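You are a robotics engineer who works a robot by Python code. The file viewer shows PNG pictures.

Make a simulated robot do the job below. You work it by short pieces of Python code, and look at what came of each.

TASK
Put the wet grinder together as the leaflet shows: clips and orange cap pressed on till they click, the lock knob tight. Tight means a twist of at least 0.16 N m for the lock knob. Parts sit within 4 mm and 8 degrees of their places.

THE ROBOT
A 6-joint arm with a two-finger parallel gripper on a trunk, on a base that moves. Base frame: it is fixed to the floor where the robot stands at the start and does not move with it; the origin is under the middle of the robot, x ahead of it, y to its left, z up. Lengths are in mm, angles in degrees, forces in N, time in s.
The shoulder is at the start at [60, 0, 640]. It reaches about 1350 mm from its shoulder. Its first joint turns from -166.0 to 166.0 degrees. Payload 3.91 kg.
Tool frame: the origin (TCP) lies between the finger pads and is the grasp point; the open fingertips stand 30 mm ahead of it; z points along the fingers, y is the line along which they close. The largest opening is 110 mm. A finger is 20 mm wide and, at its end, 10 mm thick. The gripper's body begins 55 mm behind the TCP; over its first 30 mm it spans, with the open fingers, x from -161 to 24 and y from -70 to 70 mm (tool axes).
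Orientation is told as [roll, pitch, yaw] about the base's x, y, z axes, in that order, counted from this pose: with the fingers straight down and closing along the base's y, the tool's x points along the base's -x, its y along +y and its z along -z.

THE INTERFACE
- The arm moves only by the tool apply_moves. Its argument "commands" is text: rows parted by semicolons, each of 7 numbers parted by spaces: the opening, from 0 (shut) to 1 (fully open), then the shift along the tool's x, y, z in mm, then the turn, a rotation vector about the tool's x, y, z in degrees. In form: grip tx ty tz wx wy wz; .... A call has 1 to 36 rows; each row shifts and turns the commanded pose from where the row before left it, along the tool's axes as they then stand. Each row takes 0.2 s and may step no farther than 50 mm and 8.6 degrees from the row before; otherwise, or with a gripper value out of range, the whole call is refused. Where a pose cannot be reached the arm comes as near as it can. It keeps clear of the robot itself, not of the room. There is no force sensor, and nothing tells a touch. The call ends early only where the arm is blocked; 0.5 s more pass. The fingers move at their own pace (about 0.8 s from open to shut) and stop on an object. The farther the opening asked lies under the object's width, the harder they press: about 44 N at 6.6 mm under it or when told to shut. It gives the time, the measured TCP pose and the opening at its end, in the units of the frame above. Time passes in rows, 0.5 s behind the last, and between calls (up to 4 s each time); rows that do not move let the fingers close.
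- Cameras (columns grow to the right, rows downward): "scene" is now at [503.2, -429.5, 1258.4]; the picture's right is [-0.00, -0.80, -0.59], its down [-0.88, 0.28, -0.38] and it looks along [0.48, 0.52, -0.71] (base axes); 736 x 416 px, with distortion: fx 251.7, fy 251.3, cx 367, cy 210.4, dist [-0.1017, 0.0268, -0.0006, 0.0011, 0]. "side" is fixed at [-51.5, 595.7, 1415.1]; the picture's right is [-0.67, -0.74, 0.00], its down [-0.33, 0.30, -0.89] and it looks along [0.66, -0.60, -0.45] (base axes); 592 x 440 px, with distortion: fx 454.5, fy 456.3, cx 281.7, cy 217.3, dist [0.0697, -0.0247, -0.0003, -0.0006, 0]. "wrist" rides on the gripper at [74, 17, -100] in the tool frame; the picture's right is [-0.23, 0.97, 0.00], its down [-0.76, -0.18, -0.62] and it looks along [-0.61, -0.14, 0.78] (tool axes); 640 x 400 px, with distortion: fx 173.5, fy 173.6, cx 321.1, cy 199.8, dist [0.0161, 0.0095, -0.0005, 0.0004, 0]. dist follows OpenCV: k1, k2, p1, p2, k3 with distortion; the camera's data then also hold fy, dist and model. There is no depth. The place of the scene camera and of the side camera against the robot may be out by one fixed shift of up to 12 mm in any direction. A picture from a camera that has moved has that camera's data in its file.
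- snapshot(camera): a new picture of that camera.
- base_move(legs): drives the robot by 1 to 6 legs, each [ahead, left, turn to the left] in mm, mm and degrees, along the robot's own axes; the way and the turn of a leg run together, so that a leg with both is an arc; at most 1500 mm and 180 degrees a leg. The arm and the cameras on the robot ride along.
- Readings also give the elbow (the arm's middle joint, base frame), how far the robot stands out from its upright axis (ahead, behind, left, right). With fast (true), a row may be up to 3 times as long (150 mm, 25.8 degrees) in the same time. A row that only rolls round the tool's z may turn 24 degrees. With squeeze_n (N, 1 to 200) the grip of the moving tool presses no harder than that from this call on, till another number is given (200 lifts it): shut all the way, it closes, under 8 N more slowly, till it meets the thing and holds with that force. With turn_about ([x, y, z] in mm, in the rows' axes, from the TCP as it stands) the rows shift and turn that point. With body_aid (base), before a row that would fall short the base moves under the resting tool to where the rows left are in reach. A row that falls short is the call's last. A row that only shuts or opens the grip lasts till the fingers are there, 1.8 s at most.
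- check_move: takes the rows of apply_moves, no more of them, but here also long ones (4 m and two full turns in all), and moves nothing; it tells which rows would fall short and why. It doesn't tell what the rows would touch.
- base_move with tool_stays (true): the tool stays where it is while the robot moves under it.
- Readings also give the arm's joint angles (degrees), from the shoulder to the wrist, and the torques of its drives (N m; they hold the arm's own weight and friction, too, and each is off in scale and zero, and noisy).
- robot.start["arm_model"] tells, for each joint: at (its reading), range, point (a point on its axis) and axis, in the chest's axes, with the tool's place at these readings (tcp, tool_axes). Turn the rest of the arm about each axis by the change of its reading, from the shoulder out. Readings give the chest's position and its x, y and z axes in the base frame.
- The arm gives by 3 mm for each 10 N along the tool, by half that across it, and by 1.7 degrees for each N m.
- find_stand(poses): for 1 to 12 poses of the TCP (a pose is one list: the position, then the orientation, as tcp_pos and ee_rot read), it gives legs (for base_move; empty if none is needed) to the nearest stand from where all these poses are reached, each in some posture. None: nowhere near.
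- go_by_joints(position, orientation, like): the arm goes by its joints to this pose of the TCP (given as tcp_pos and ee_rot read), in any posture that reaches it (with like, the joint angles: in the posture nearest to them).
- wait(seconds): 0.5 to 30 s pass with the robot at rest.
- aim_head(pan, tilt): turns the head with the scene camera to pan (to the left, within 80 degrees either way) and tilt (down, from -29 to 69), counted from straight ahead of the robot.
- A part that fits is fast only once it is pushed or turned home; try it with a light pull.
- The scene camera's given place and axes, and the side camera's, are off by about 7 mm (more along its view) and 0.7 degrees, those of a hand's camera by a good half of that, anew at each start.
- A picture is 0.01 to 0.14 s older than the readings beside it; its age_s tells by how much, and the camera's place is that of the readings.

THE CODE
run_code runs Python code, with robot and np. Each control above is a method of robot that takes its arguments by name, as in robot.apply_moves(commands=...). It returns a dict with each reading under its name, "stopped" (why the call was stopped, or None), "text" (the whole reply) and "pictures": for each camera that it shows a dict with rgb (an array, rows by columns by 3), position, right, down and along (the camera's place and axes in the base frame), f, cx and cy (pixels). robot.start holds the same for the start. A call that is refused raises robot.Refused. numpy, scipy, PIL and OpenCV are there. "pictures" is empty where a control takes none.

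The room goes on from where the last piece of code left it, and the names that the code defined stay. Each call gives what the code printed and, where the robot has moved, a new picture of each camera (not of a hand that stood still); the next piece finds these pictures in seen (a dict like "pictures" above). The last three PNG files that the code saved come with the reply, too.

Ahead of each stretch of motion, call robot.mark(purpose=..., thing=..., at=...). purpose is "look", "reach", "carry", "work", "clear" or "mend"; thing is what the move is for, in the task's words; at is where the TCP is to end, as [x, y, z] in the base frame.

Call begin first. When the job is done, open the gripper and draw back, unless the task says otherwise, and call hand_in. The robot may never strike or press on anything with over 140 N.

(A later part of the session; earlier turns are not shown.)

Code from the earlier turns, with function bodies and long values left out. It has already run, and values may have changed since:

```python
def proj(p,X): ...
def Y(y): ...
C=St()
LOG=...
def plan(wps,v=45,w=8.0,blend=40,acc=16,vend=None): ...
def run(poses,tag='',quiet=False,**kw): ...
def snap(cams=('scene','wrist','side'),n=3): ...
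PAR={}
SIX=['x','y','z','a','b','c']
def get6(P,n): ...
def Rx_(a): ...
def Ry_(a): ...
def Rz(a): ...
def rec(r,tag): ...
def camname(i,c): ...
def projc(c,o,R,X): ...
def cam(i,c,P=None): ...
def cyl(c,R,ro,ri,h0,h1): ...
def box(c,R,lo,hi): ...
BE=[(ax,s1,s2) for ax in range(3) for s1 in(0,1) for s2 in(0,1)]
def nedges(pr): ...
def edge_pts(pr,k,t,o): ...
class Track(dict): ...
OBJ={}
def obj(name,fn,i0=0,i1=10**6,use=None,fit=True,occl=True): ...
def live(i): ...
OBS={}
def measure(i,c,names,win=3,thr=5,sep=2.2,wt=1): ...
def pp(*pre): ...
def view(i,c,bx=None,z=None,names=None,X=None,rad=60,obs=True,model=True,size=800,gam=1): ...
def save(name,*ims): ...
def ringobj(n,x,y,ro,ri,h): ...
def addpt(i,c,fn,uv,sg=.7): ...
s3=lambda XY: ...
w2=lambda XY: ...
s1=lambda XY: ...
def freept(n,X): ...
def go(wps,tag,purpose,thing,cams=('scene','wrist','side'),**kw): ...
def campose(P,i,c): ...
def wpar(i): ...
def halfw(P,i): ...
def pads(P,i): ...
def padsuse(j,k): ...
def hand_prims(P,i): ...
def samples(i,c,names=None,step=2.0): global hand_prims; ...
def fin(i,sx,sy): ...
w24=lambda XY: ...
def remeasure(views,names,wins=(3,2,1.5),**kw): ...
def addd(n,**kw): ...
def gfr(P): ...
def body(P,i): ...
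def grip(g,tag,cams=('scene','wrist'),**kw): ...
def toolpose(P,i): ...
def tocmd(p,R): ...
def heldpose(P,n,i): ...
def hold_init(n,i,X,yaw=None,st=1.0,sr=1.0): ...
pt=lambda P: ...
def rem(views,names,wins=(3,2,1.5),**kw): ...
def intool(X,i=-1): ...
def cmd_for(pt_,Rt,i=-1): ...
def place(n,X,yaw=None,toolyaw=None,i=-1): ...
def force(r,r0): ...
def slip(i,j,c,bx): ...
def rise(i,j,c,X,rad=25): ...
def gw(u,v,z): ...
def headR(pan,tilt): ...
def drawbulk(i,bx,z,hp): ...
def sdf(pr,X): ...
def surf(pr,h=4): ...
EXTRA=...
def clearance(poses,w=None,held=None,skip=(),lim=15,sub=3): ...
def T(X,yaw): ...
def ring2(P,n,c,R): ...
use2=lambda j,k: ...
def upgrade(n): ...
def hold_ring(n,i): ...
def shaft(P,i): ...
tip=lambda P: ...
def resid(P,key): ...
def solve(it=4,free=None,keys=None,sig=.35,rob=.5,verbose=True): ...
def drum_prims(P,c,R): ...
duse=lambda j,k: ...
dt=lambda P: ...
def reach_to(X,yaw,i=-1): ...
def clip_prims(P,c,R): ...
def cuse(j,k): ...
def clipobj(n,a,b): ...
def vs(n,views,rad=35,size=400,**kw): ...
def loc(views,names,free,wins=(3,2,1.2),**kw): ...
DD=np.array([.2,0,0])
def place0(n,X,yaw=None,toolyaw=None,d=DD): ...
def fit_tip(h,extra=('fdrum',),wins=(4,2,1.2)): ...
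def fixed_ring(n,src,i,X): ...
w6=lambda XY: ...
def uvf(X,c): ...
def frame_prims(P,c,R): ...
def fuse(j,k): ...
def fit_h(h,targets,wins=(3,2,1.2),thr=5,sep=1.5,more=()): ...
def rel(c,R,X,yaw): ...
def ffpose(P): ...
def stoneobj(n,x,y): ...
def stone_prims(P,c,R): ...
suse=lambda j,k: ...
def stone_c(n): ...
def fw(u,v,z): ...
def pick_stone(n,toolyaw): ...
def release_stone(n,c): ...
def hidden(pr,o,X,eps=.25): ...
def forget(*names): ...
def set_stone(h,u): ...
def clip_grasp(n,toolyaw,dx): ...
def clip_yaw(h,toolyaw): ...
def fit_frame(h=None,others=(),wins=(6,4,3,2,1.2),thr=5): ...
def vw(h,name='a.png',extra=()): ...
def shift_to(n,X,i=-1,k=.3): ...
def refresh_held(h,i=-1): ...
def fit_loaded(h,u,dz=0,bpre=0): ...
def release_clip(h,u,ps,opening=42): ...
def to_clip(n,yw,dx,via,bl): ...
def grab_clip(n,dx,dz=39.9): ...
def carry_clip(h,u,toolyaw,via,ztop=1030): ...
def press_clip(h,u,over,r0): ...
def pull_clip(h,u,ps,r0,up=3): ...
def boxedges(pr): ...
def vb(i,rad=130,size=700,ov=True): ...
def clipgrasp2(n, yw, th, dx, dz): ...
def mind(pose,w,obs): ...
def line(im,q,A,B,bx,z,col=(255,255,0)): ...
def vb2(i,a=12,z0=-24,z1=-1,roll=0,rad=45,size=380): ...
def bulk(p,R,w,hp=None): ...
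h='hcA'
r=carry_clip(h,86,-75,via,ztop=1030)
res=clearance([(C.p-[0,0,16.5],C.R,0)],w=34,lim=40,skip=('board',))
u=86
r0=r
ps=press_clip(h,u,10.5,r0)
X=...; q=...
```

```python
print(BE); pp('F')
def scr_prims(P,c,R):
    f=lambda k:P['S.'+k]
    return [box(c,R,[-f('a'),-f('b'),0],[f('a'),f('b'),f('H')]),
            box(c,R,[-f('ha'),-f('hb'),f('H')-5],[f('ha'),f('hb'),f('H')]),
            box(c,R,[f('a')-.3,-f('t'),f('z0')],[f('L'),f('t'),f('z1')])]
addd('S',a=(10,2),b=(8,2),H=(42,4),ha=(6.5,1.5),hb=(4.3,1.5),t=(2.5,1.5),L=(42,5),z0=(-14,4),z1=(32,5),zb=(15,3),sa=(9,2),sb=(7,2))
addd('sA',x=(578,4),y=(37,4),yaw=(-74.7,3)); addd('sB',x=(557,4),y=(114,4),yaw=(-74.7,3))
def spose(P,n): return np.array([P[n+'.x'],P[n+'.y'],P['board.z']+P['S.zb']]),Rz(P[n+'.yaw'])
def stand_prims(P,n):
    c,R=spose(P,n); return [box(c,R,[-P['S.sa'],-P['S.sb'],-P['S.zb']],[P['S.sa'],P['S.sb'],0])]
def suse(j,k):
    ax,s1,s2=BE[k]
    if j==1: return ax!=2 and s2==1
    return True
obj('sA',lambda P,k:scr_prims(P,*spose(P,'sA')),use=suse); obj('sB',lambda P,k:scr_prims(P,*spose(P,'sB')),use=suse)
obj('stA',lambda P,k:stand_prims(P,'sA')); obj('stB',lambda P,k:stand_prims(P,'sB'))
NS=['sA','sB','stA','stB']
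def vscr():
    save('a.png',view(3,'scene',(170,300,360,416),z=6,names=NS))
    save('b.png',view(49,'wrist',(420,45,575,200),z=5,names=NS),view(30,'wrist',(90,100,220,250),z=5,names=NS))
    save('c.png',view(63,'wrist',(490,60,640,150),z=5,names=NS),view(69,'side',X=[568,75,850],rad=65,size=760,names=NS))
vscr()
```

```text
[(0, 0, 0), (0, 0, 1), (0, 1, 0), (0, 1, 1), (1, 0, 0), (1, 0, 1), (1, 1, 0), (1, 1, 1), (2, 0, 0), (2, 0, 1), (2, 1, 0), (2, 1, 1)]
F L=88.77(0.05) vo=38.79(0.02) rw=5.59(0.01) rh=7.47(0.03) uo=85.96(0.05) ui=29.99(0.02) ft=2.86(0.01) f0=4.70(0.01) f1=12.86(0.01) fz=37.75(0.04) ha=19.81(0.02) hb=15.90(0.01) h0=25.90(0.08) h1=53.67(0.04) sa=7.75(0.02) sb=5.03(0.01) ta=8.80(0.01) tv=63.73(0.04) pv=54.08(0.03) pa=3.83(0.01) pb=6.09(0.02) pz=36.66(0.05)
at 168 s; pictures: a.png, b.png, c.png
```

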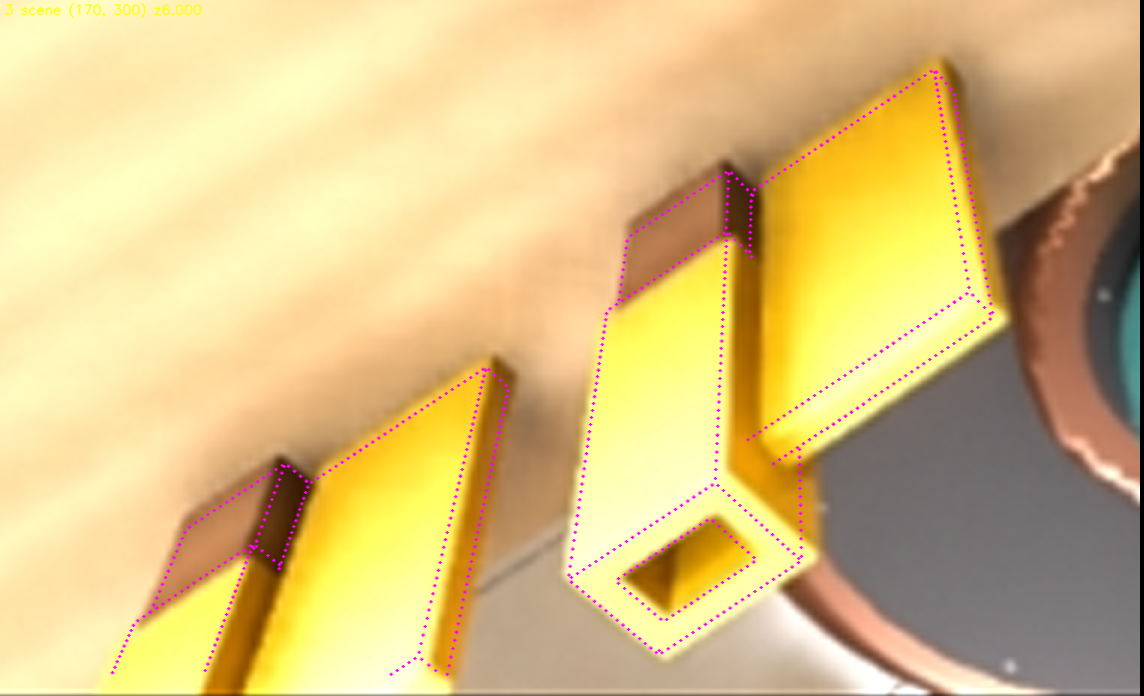

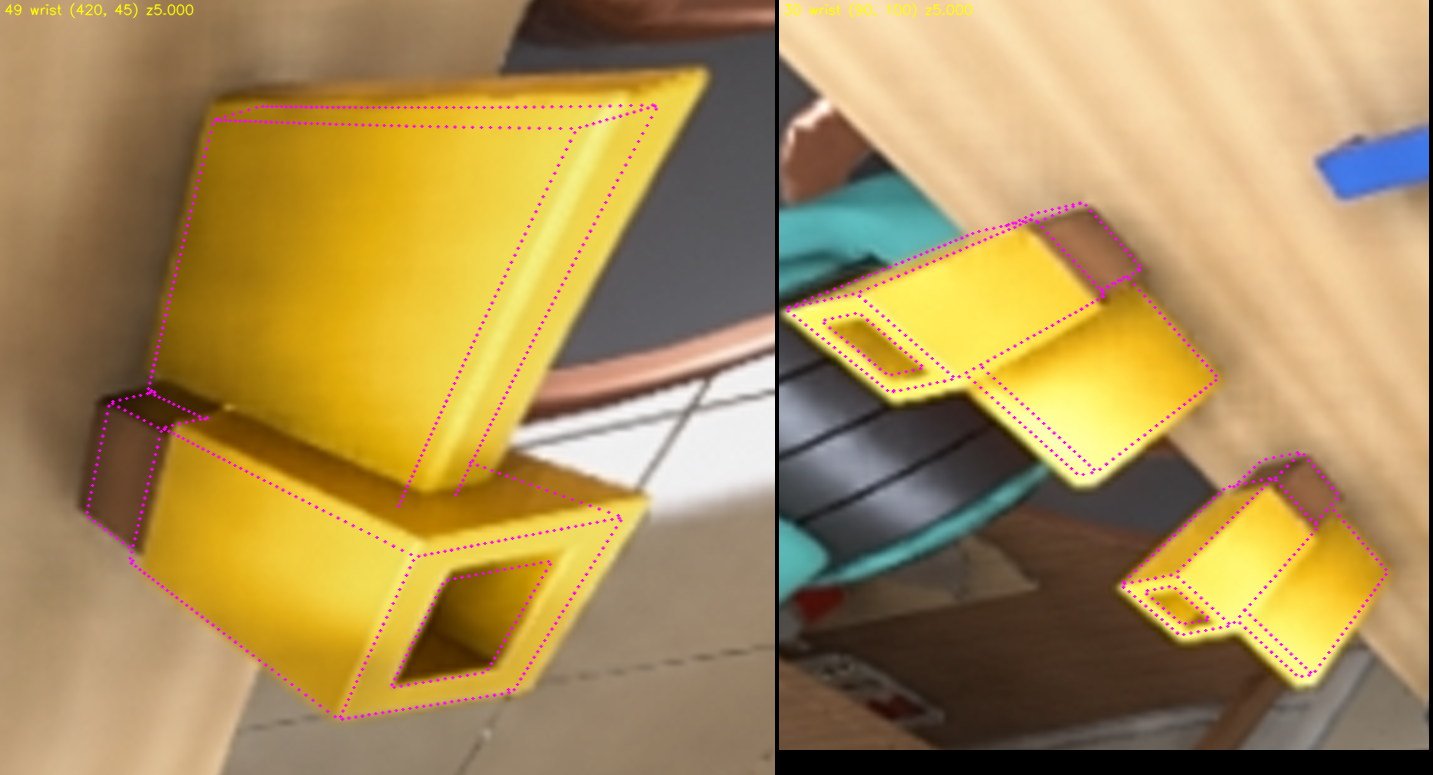

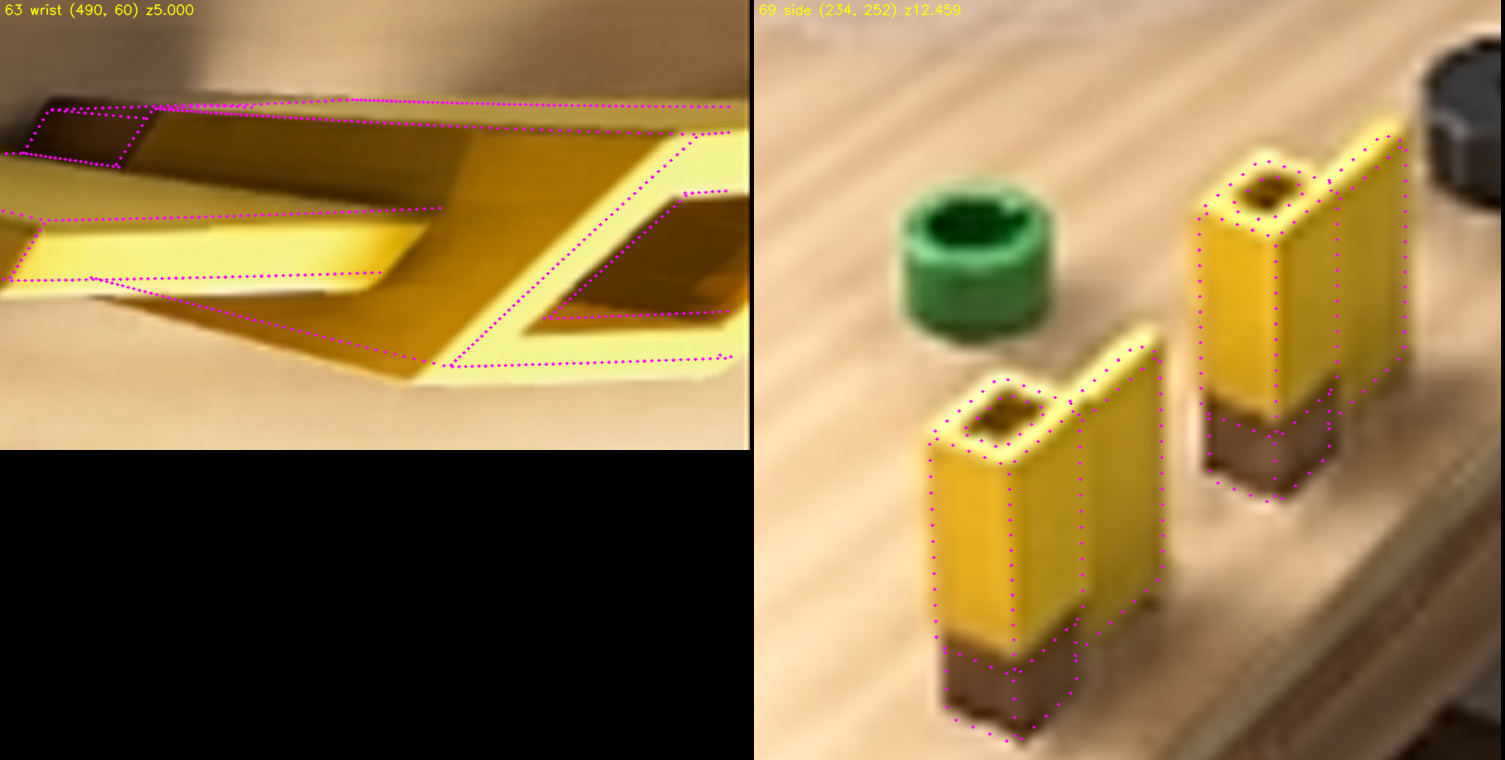

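```python
PAR['S.zb']=16.5; PAR['S.L']=44; PAR['S.a']=10.5; PAR['S.b']=8.3; PAR['S.z1']=33; PAR['S.z0']=-15.5; PAR['S.H']=41.5
VS=[(3,'scene'),(49,'wrist'),(30,'wrist'),(32,'wrist'),(63,'wrist'),(63,'scene'),(69,'side')]
for win in(5,4,3,2,1.2):
    for a,c in VS: measure(a,c,NS,win,wt=.3 if c=='side' else 1,sep=2)
    solve(3,free=lambda n:n.split('.')[0] in('S','sA','sB'),keys=[k for k in OBS if k[2] in NS],rob=max(.5,win/3),verbose=win<1.5)
pp('S','sA','sB'); vscr()
```

```text
n 2095 median |r| 0.22 step 0.01
S r=28.87(0.03) l=18.98(0.03) al=31.96(0.03) ar=3.98(0.01) re=26.84(0.03) le=20.97(0.03) dz=0.07(0.15) a=11.00(0.02) b=8.85(0.02) H=38.78(0.06) ha=6.62(0.06) hb=4.50(0.04) t=2.51(0.02) L=42.83(0.04) z0=-18.65(0.07) z1=31.14(0.07) zb=18.71(0.06) sa=8.77(0.04) sb=8.85(0.03)
sA x=578.76(0.02) y=35.83(0.03) yaw=-74.83(0.06)
sB x=557.46(0.03) y=112.78(0.02) yaw=-74.39(0.09)
at 168 s; pictures: a.png, b.png, c.png
```

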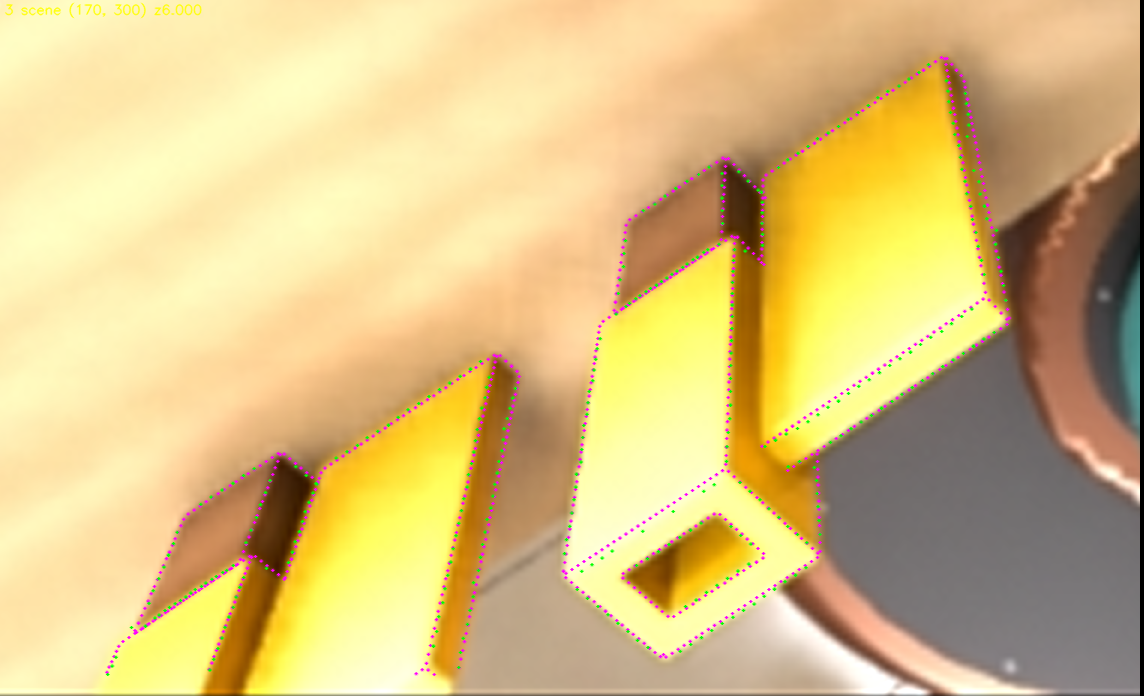

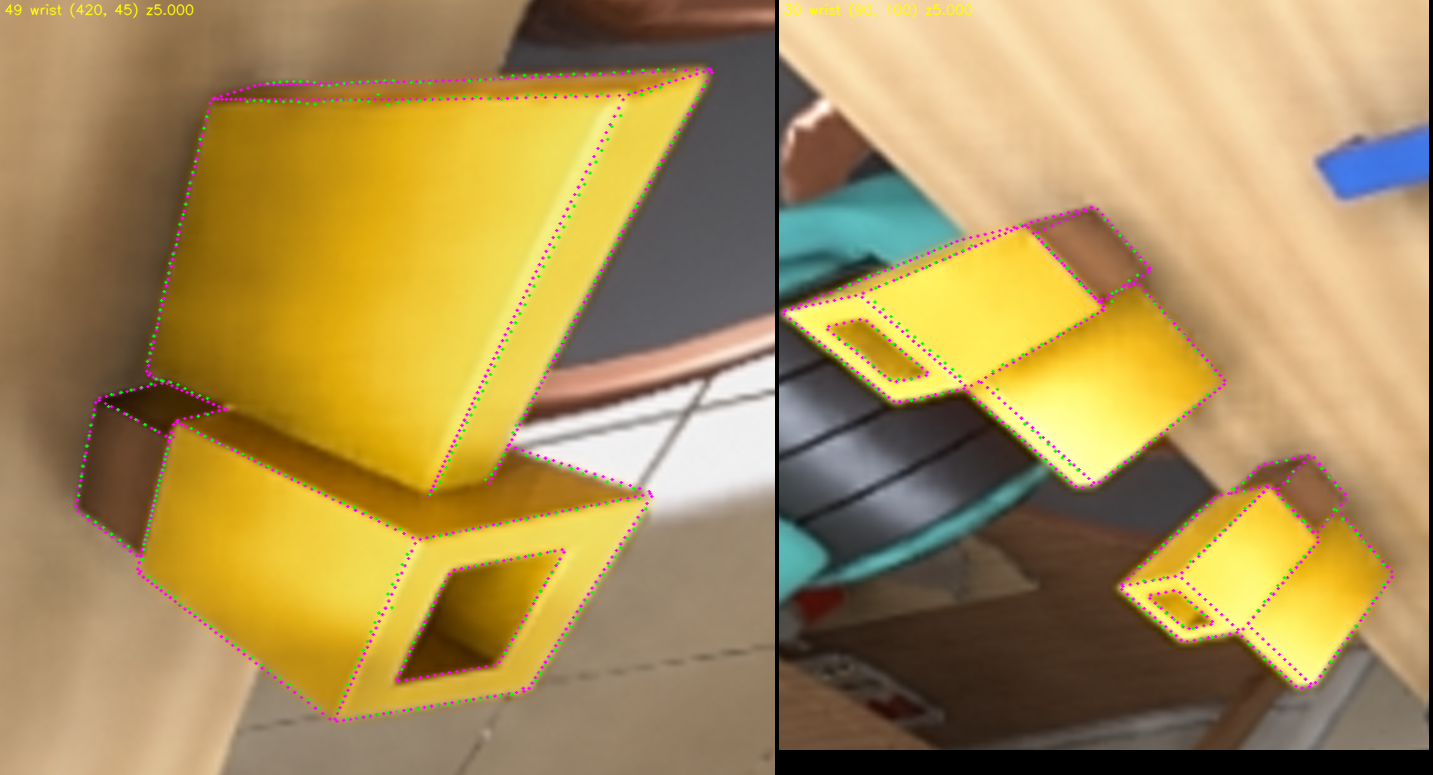

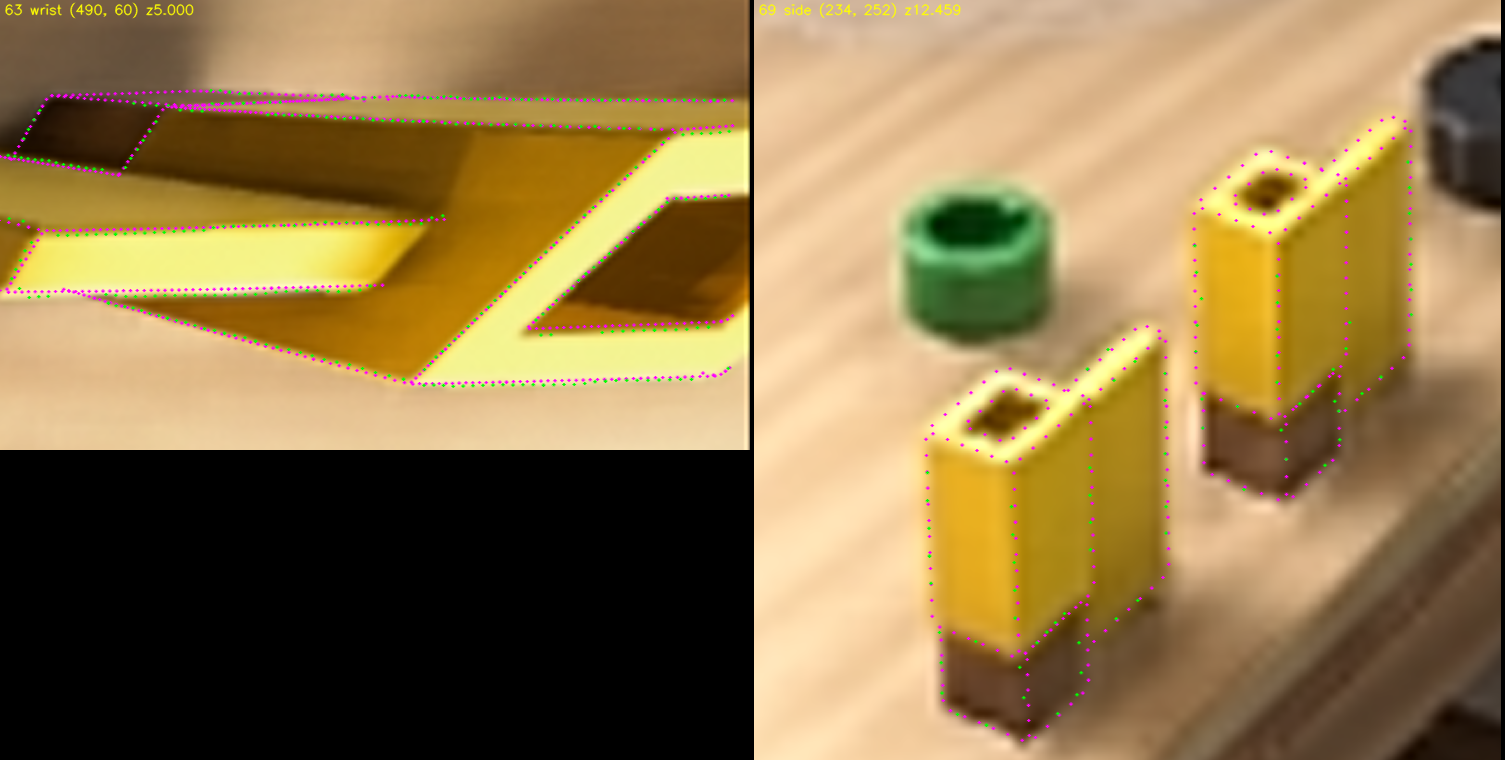

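```python
EXTRA.pop('scrapers')
def scr_grasp(n,depth=20):
    c,R=spose(PAR,n); return c+[0,0,PAR['S.H']+30-depth],PAR[n+'.yaw']
def to_scr(n,via,bl):
    g=34/110; gp,yw=scr_grasp(n)
    wps=via+[(*T(gp+[0,0,75],yw),g),(*tocmd(gp-DD,Y(yw)),g,20)]
    res=clearance(plan(wps,blend=bl,w=8.4)); assert all(v[0]>2 or v[1]==0 for k,v in res.items())
    r=go(wps,'at '+n,'reach','yellow scraper',blend=bl,w=8.4); i=len(LOG)-1
    V=[(i,'scene'),(i,'wrist')]; NS=[n,'st'+n[1],'pads']
    for win in(8,5,3,2,1.2):
        for a,c in V: measure(a,c,NS,win,sep=1.5)
        solve(3,free=lambda x:x.split('.')[0] in ['e%d'%i],keys=[k for k in OBS if k[0]==i],rob=max(.5,win/3),verbose=win<1.5)
    pp('e%d'%i); print('sleeve bottom in tool',intool(spose(PAR,n)[0]))
    save('a.png',view(i,'scene',(220,0,500,416),z=2,names=NS),view(i,'wrist',(280,110,370,225),z=7,names=NS)); return r
print(DD)
gp,yw=scr_grasp('sA')
via=[(C.p+[0,0,70],C.R,40/110),(*T([800,-230,1075],yw),34/110),(*T([gp[0]+25,gp[1]-30,1000],yw),34/110)]
P=plan(via+[(*T(gp+[0,0,75],yw),34/110),(*tocmd(gp-DD,Y(yw)),34/110,20)],blend=[30,90,70,35],w=8.4); clearance(P)
via=[(C.p+[0,0,75],C.R,40/110),(*T([775,-225,1075],yw),34/110)]
r=to_scr('sA',via,[30,90,45])
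```

```text
[0.2 0.  0. ]
clearance (21 rows): finger-fcA 2.0@0; finger-fdrum 3.5@0; finger-fs1 7.8@0; finger-sA 8.0@20; finger-ffr 8.2@0
clearance (20 rows): finger-fcA 2.0@0; finger-fdrum 3.6@0; finger-fs1 7.9@0; finger-sA 8.0@19; finger-ffr 8.3@0
[77] at sA rows 20 t 173.0 cmd [578.63  35.81 877.67] [  0.17  -0.09 -74.83] | err [2.97 2.19 2.23] [0.02 0.29 0.23] w 34.9 stop None
   q [-15.7, -17.5, 0.0, 126.4, 0.0, 71.1, 90.4] tau [0.89, -7.33, 0.28, -23.74, 0.38, 0.26, 0.02]
n 838 median |r| 0.39 step 0.01
e77 x=1.63(0.02) y=0.10(0.02) z=0.16(0.02) a=0.05(0.04) b=-0.38(0.04) c=-0.51(0.04) w=-0.09(0.02)
sleeve bottom in tool [ 0.3  -1.74 48.93]
at 173 s; pictures: scene, wrist, side, a.png
```

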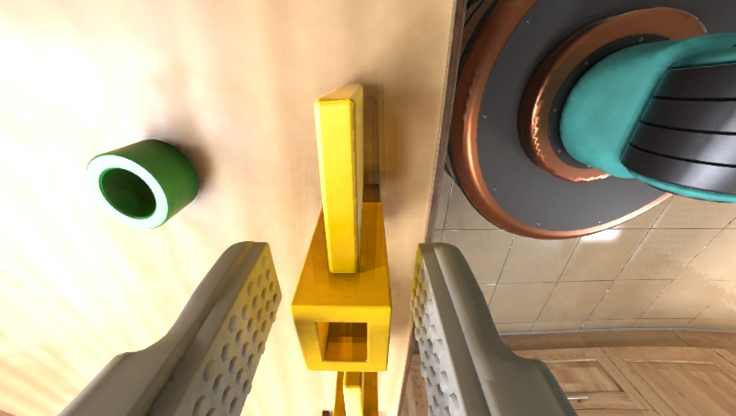

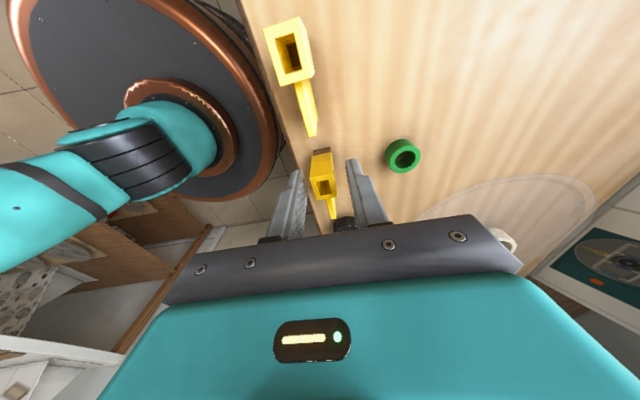

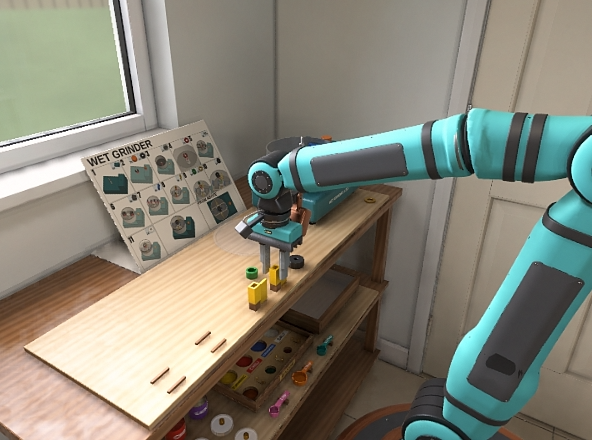

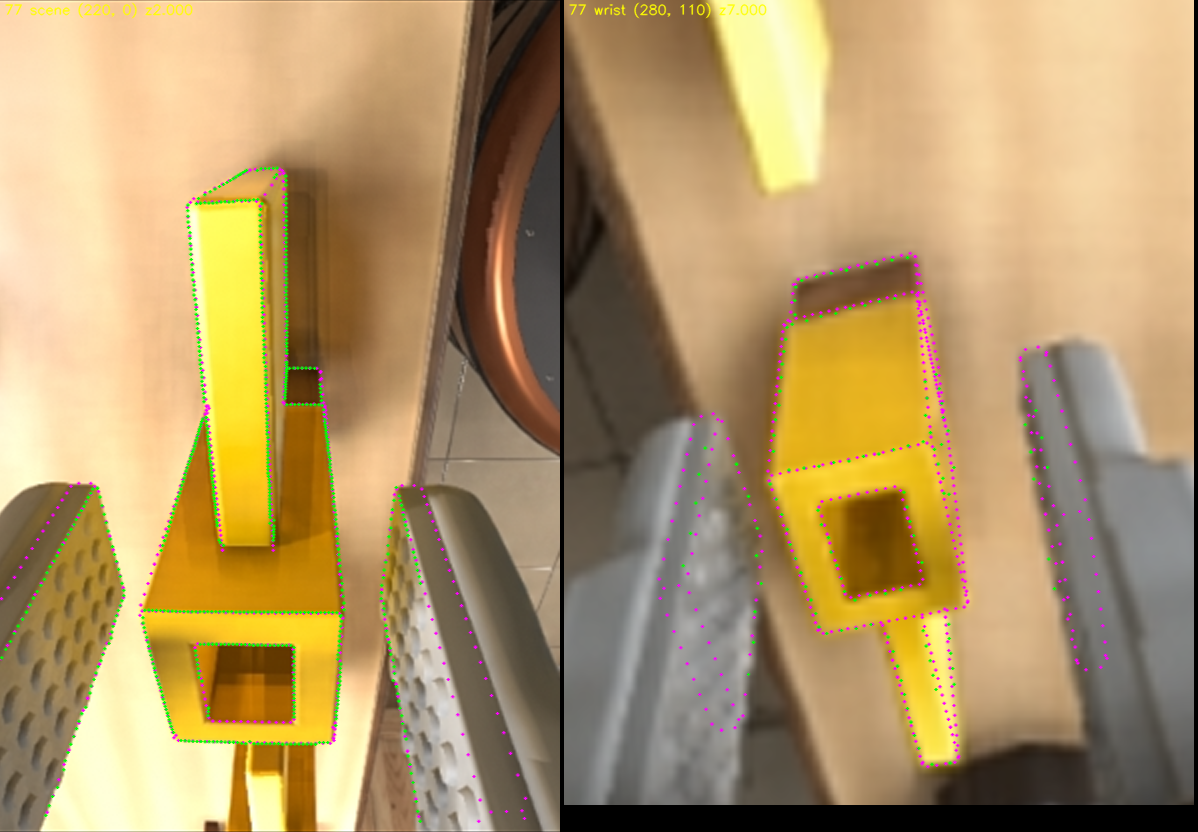

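```python
i=len(LOG)-1
for win in(2,1.2):
    for a,c in VS+[(i,'scene'),(i,'wrist')]: measure(a,c,NS+(['pads'] if a==i else []),win,wt=.3 if c=='side' else 1,sep=2)
    solve(3,free=lambda n:n.split('.')[0] in('sA','sB','e%d'%i) or (n.startswith('S.') and n[2:] in('a','b','H','ha','hb','t','L','z0','z1','zb','sa','sb')),keys=[k for k in OBS if k[2] in NS or k[0]==i],verbose=win<1.5)
pp('S','sA','sB','e%d'%i); print(intool(spose(PAR,'sA')[0]))
def grab_scr(n,k=.3):
    t=intool(spose(PAR,n)[0]); pn=C.p+C.R@np.array([0,k*t[1],.8])
    r=run([(pn,C.R,30/110),(pn,C.R,25/110),(pn,C.R,0)],n+' gripped'); snap(('scene','wrist')); i=len(LOG)-1; assert 14<r['gripper_width']<19
    for k in SIX: PAR['e%d.%s'%(i,k)]=0 if k in 'xyz' else PAR['e%d.%s'%(i-1,k)]
    h='h'+n; OBJ[n]['i1']=i-1; hold_init(h,i,spose(PAR,n)[0],yaw=PAR[n+'.yaw'],sr=2); obj(h,lambda P,k:scr_prims(P,*heldpose(P,h,k)),i0=i,use=suse)
    loc([(i,'scene'),(i,'wrist')],[h,'pads'],[h,'e%d'%i],wins=(8,6,4,2,1.2),sep=1.5); pp(h)
    save('b.png',view(i,'scene',(220,0,500,416),z=2,names=[h,'pads']),view(i,'wrist',(280,110,370,225),z=7,names=[h,'pads'])); return r
r=grab_scr('sA')
```

```text
n 3098 median |r| 0.28 step 0.04
S r=28.87(0.03) l=18.98(0.03) al=31.96(0.03) ar=3.98(0.01) re=26.84(0.03) le=20.97(0.03) dz=0.07(0.15) a=11.01(0.02) b=8.80(0.01) H=38.71(0.05) ha=6.60(0.03) hb=4.53(0.02) t=2.55(0.01) L=42.72(0.03) z0=-18.67(0.07) z1=31.00(0.06) zb=18.79(0.05) sa=8.73(0.03) sb=8.78(0.03)
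sA x=578.67(0.02) y=35.80(0.02) yaw=-74.44(0.04)
sB x=557.58(0.03) y=112.78(0.02) yaw=-74.74(0.06)
e77 x=1.52(0.02) y=0.13(0.03) z=0.16(0.03) a=0.14(0.04) b=-0.30(0.04) c=-0.05(0.03) w=-0.09(0.02)
[ 0.17 -1.67 48.85]
[78] sA gripped rows 3 t 174.1 cmd [578.15  35.68 876.87] [  0.17  -0.09 -74.83] | err [1.65 0.92 1.93] [0.09 0.41 0.13] w 16.6 stop None
   q [-15.6, -17.5, 0.0, 126.5, 0.0, 71.1, 90.3] tau [2.29, -6.48, 0.82, -25.18, 0.27, 0.01, 0.06]
n 668 median |r| 0.28 step 0.01
hsA x=0.60(0.03) y=-0.59(0.03) z=47.50(0.02) a=1.10(0.04) b=0.10(0.05) c=0.77(0.05)
at 174 s; pictures: scene, wrist, side, b.png
```

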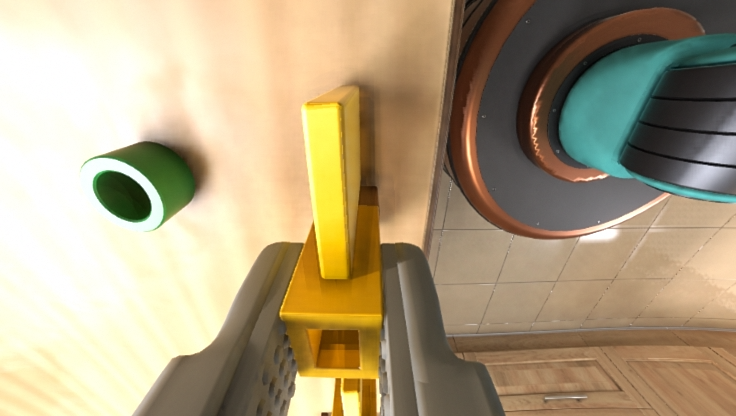

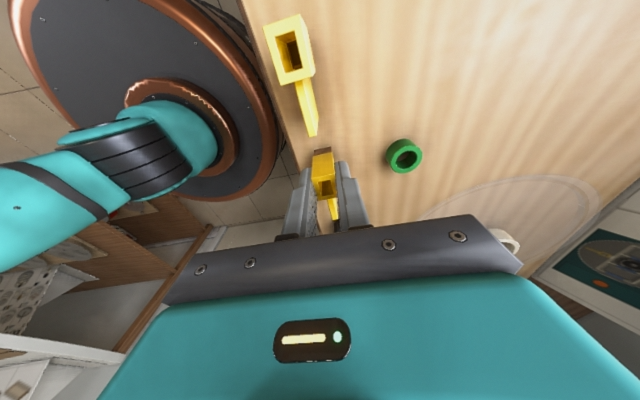

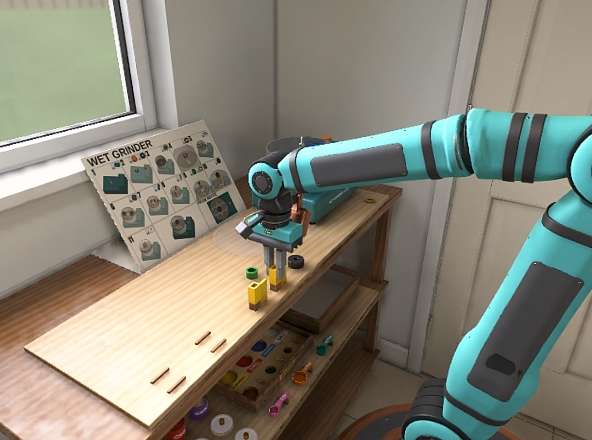

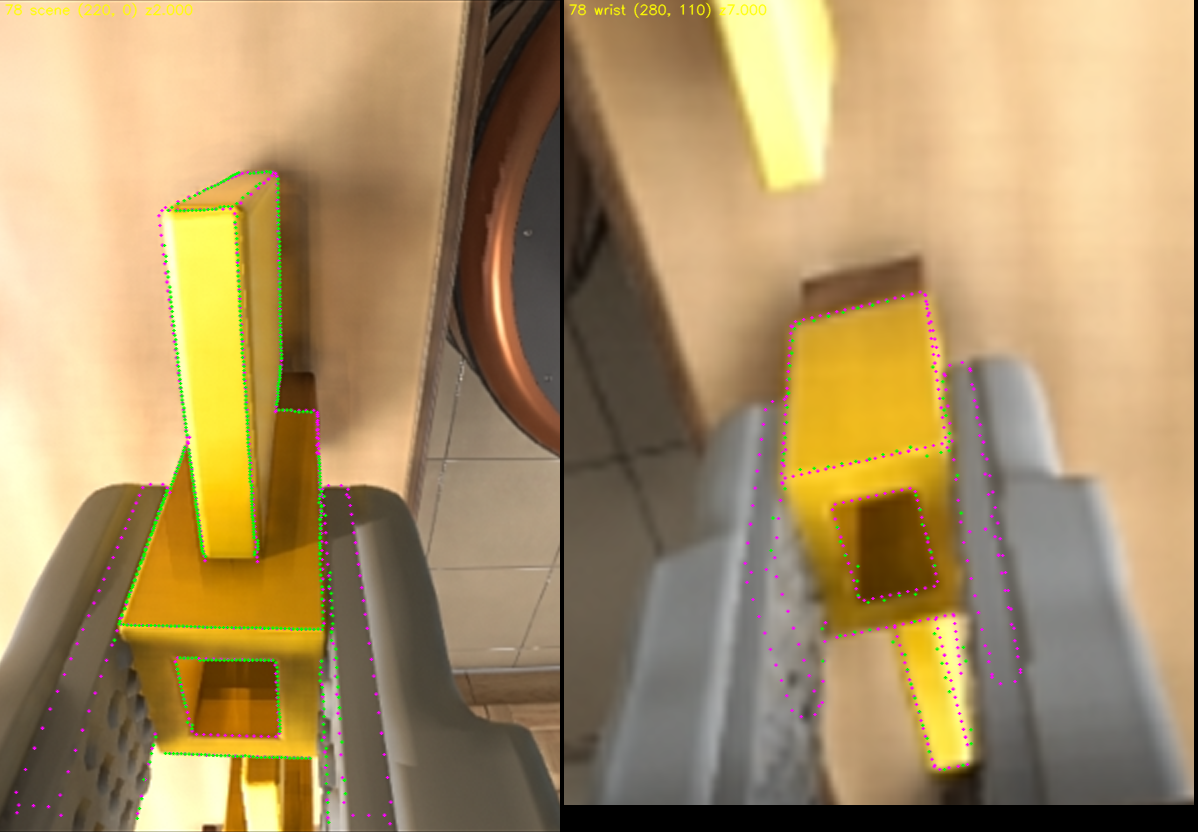

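```python
def carry_scr(h,s,via,bl,ztop=1035):
    for k in('y','a'): PAR[h+'.'+k]=0
    PAR[h+'.c']=np.round(PAR[h+'.c']/90)*90; forget(h)
    y=PAR['ffr.yaw']+90*s; tg=fw(0,s*PAR['F.pv'],PAR['F.pz'])
    wps=via+[(*place0(h,[tg[0],tg[1],ztop],yaw=y),0),(*place0(h,tg+[0,0,6],yaw=y),0,20)]
    res=clearance(plan(wps,blend=bl,w=8.4),w=17.6,held=h); assert all(v[0]>2 or v[1]==0 for k,v in res.items())
    r=go(wps,'scraper over post','carry','yellow scraper',blend=bl,w=8.4)
    c,R=fit_frame(h); rel(c,R,fw(0,s*PAR['F.pv'],PAR['F.pz']),PAR['ffr.yaw']+90*s); vws(h); return r
def vws(h,name='a.png'):
    i=len(LOG)-1; save(name,view(i,'scene',(180,0,560,416),z=2.1,names=[h,'ffr'],gam=.7),view(i,'wrist',(230,20,430,220),z=4.2,names=[h,'ffr','shaft'],gam=.7))
h='hsA'; s_=1
via=[(C.p+[0,0,60],C.R,0),(C.p+[60,-50,190],Y(-55),0)]
r=carry_scr(h,1,via,[22,90,24])
```

```text
clearance (18 rows): held-stA 1.3@0; held-board 3.5@0; held-ffr 4.4@17; held-fdrum 6.1@17
[79] scraper over post rows 18 t 178.3 cmd [ 914.39 -304.32 1025.74] [-0.1  -0.26 18.39] | err [0.11 0.42 0.56] [-0.27  0.19 -0.19] w 16.6 stop None
   q [18.0, 15.5, 0.0, 75.3, -0.1, 88.8, -36.1] tau [1.55, -40.75, 0.05, -24.71, 0.58, 0.08, -0.05]
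n 2198 median |r| 0.21 step 0.02
e79 x=0.56(0.05) y=-1.07(0.09) z=1.26(0.03) a=-0.13(0.02) b=-0.00(0.04) c=-0.09(0.09) w=0.06(0.02)
ffr x=863.24(0.05) y=-321.77(0.04) z=934.85(0.06) yaw=-71.40(0.10) a=-0.26(0.08) b=-0.02(0.05)
hsA x=0.21(0.04) y=-0.18(0.05) z=47.42(0.02) a=0.32(0.07) b=-0.40(0.05) c=0.36(0.05)
held - target (u,v,z) [ 0.19 -1.49  7.72] tilt [-0.45  0.45] yaw 0.06
at 178 s; pictures: scene, wrist, side, a.png
```

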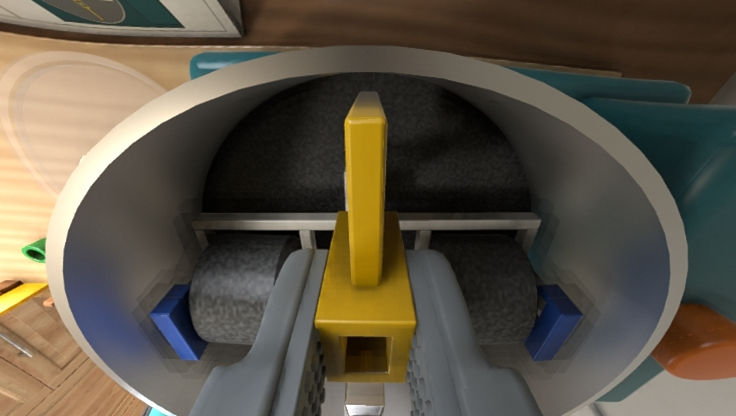

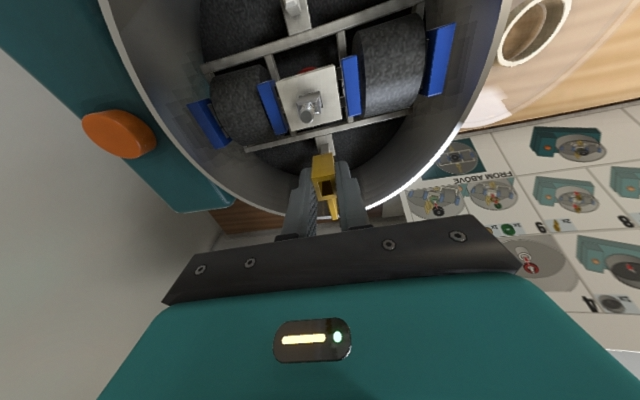

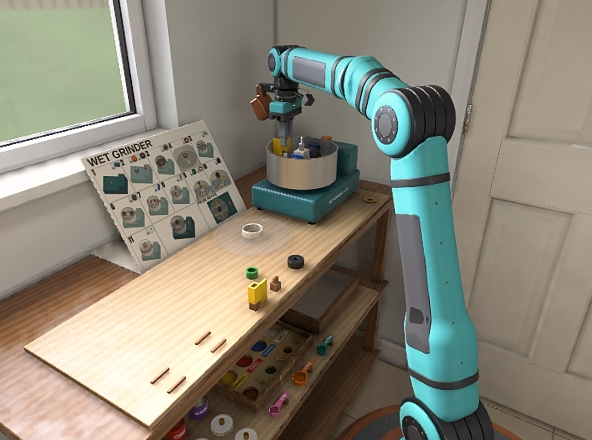

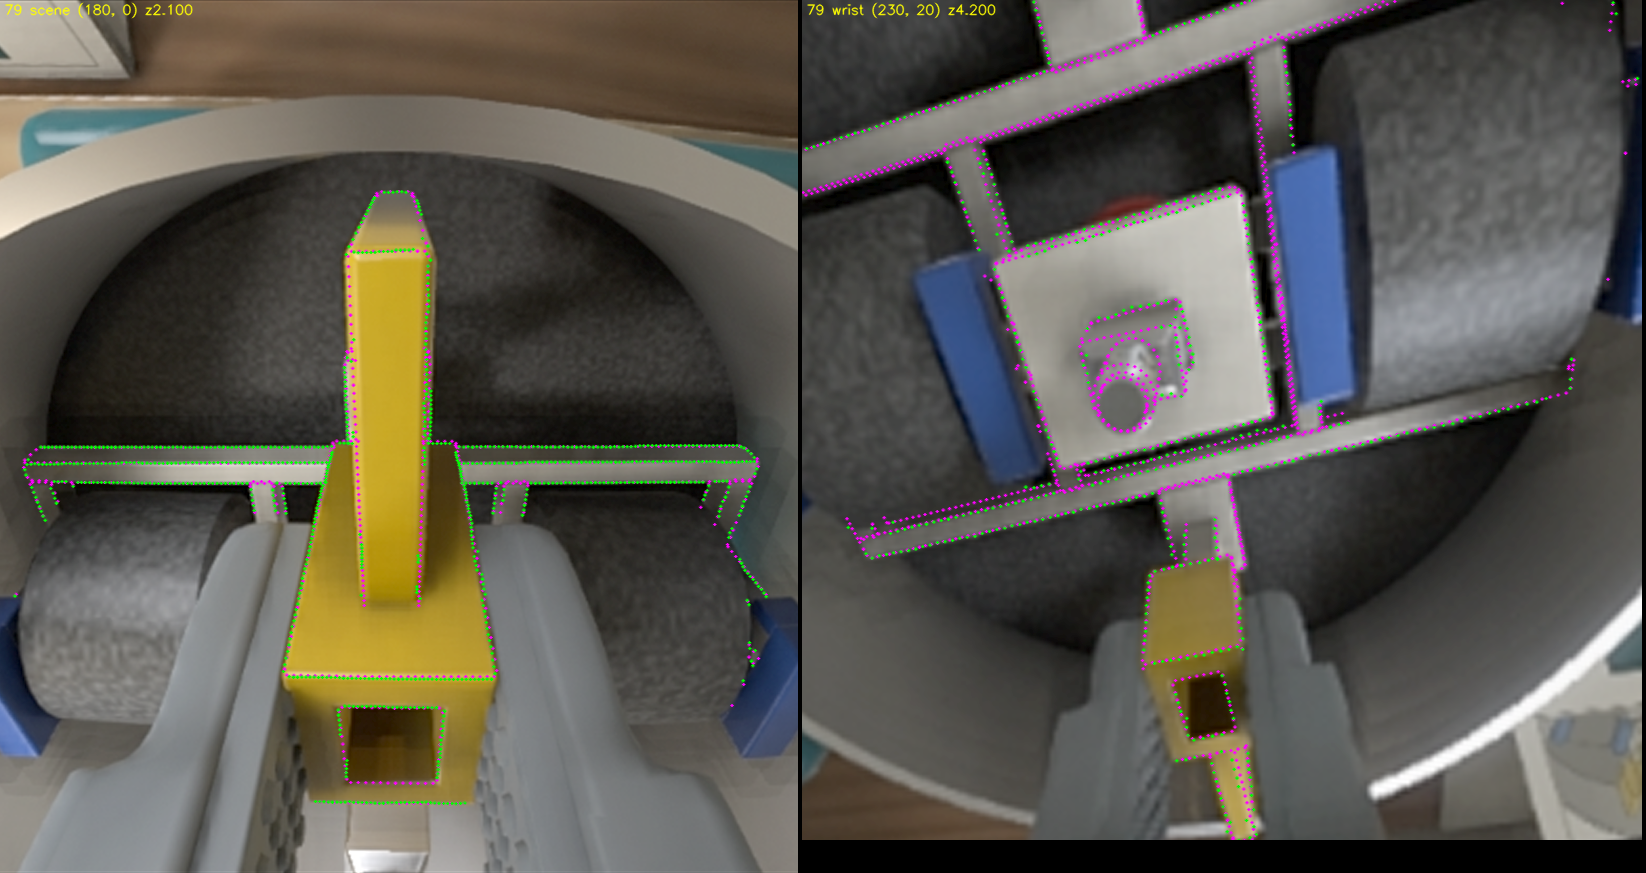

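```python
def scr_to_tip(h,s,dz=.8):
    tg=fw(0,s*PAR['F.pv'],PAR['F.pz']); pn=shift_to(h,tg+[0,0,dz])
    r=go([(pn,C.R,0,4)],'scraper at post','carry','yellow scraper',v=5,acc=5); 
    c,R=fit_frame(h); rel(c,R,fw(0,s*PAR['F.pv'],PAR['F.pz']),PAR['ffr.yaw']+90*s); vws(h); return r
r0=r; r=scr_to_tip(h,1); force(r,r0)
```

```text
[80] scraper at post rows 3 t 179.9 cmd [ 914.14 -303.73 1019.7 ] [-0.1  -0.26 18.39] | err [1.56 0.43 1.5 ] [-0.24  0.09 -0.29] w 16.6 stop None
   q [18.0, 15.4, 0.0, 76.2, -0.1, 88.0, -36.1] tau [0.67, -41.41, 0.2, -25.04, 0.53, 0.2, 0.13]
n 2660 median |r| 0.24 step 0.02
e80 x=0.25(0.04) y=-1.44(0.08) z=0.54(0.02) a=-0.14(0.02) b=-0.02(0.03) c=-0.17(0.09) w=0.05(0.02)
ffr x=863.32(0.05) y=-321.71(0.04) z=934.73(0.05) yaw=-71.50(0.09) a=-0.11(0.08) b=-0.00(0.04)
hsA x=0.20(0.03) y=-0.21(0.03) z=47.40(0.02) a=0.35(0.05) b=-0.42(0.04) c=0.37(0.03)
held - target (u,v,z) [-0.26 -1.05  0.96] tilt [-0.49  0.5 ] yaw 0.10
   force up: elbow -0.6 N, shoulder -0.9 N
at 180 s; pictures: scene, wrist, side, a.png
```

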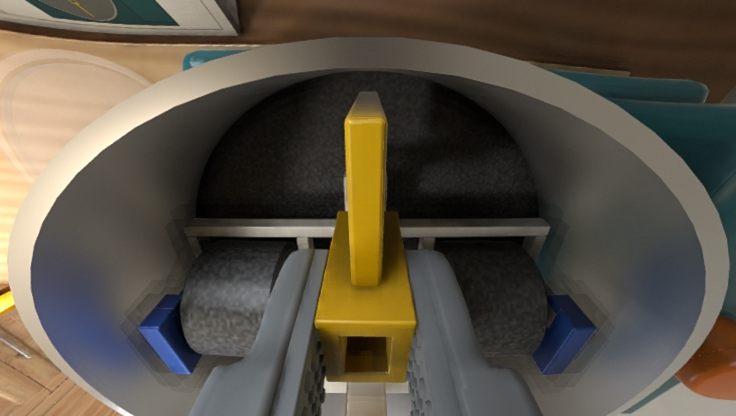

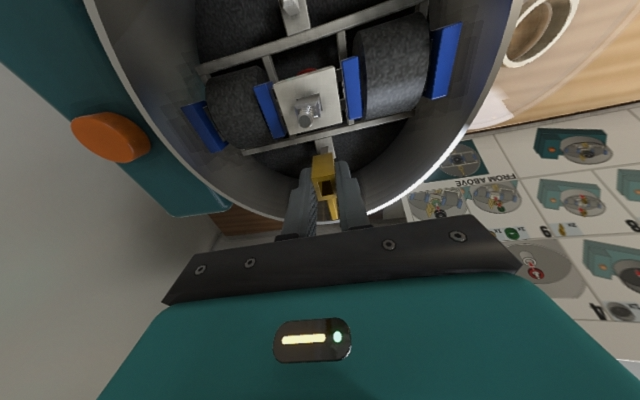

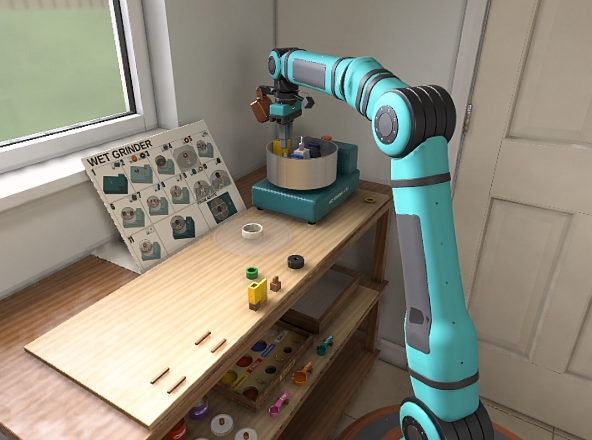

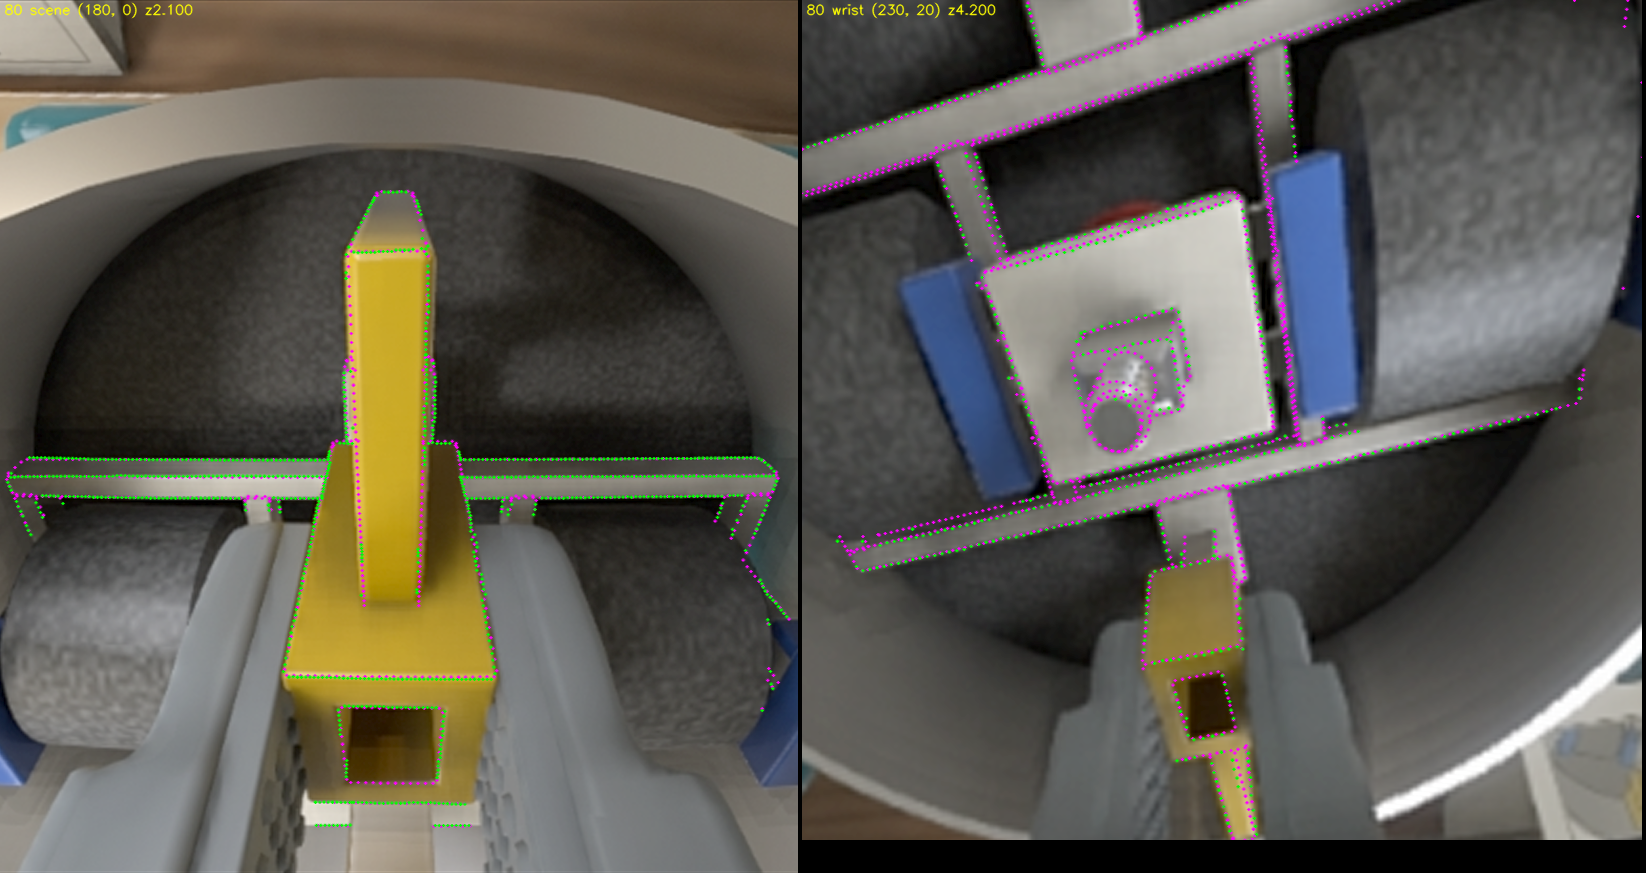

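```python
def scr_down(h,s,r0,k=.8):
    p1=shift_to(h,fw(0,s*PAR['F.pv'],PAR['F.pz']-.5),k=k); p2=shift_to(h,fw(0,s*PAR['F.pv'],PAR['F.rh']+.2),k=k)
    r=go([(p1,C.R,0,2),(p1+(p2-p1)*.15,C.R,0,4),(p2,C.R,0,10)],'scraper down','carry','yellow scraper',v=10,acc=5,blend=[.7,2]); force(r,r0)
    c,R=fit_frame(None) or heldpose(PAR,h,len(LOG)-1); rel(c,R,fw(0,s*PAR['F.pv'],PAR['F.rh']),PAR['ffr.yaw']+90*s); vws(h); return r
r0=r; r=scr_down(h,1,r0)
```

```text
[81] scraper down rows 6 t 181.5 cmd [ 914.15 -302.97  989.85] [-0.1  -0.26 18.39] | err [0.45 1.57 1.55] [-0.27  0.19 -0.29] w 16.6 stop None
   q [17.9, 15.3, 0.0, 79.4, -0.1, 84.9, -36.0] tau [1.41, -41.08, 1.21, -24.88, 0.48, 0.14, 0.02]
   force up: elbow 0.3 N, shoulder 0.4 N
n 1547 median |r| 0.20 step 0.01
e81 x=0.11(0.04) y=-0.75(0.09) z=0.97(0.05) a=-0.21(0.03) b=0.04(0.03) c=-0.15(0.09) w=0.05(0.02)
ffr x=863.25(0.04) y=-321.50(0.04) z=934.59(0.06) yaw=-71.33(0.10) a=-0.19(0.06) b=-0.06(0.04)
held - target (u,v,z) [-0.03 -0.    0.95] tilt [-0.41  0.54] yaw -0.05
at 182 s; pictures: scene, wrist, side, a.png
```

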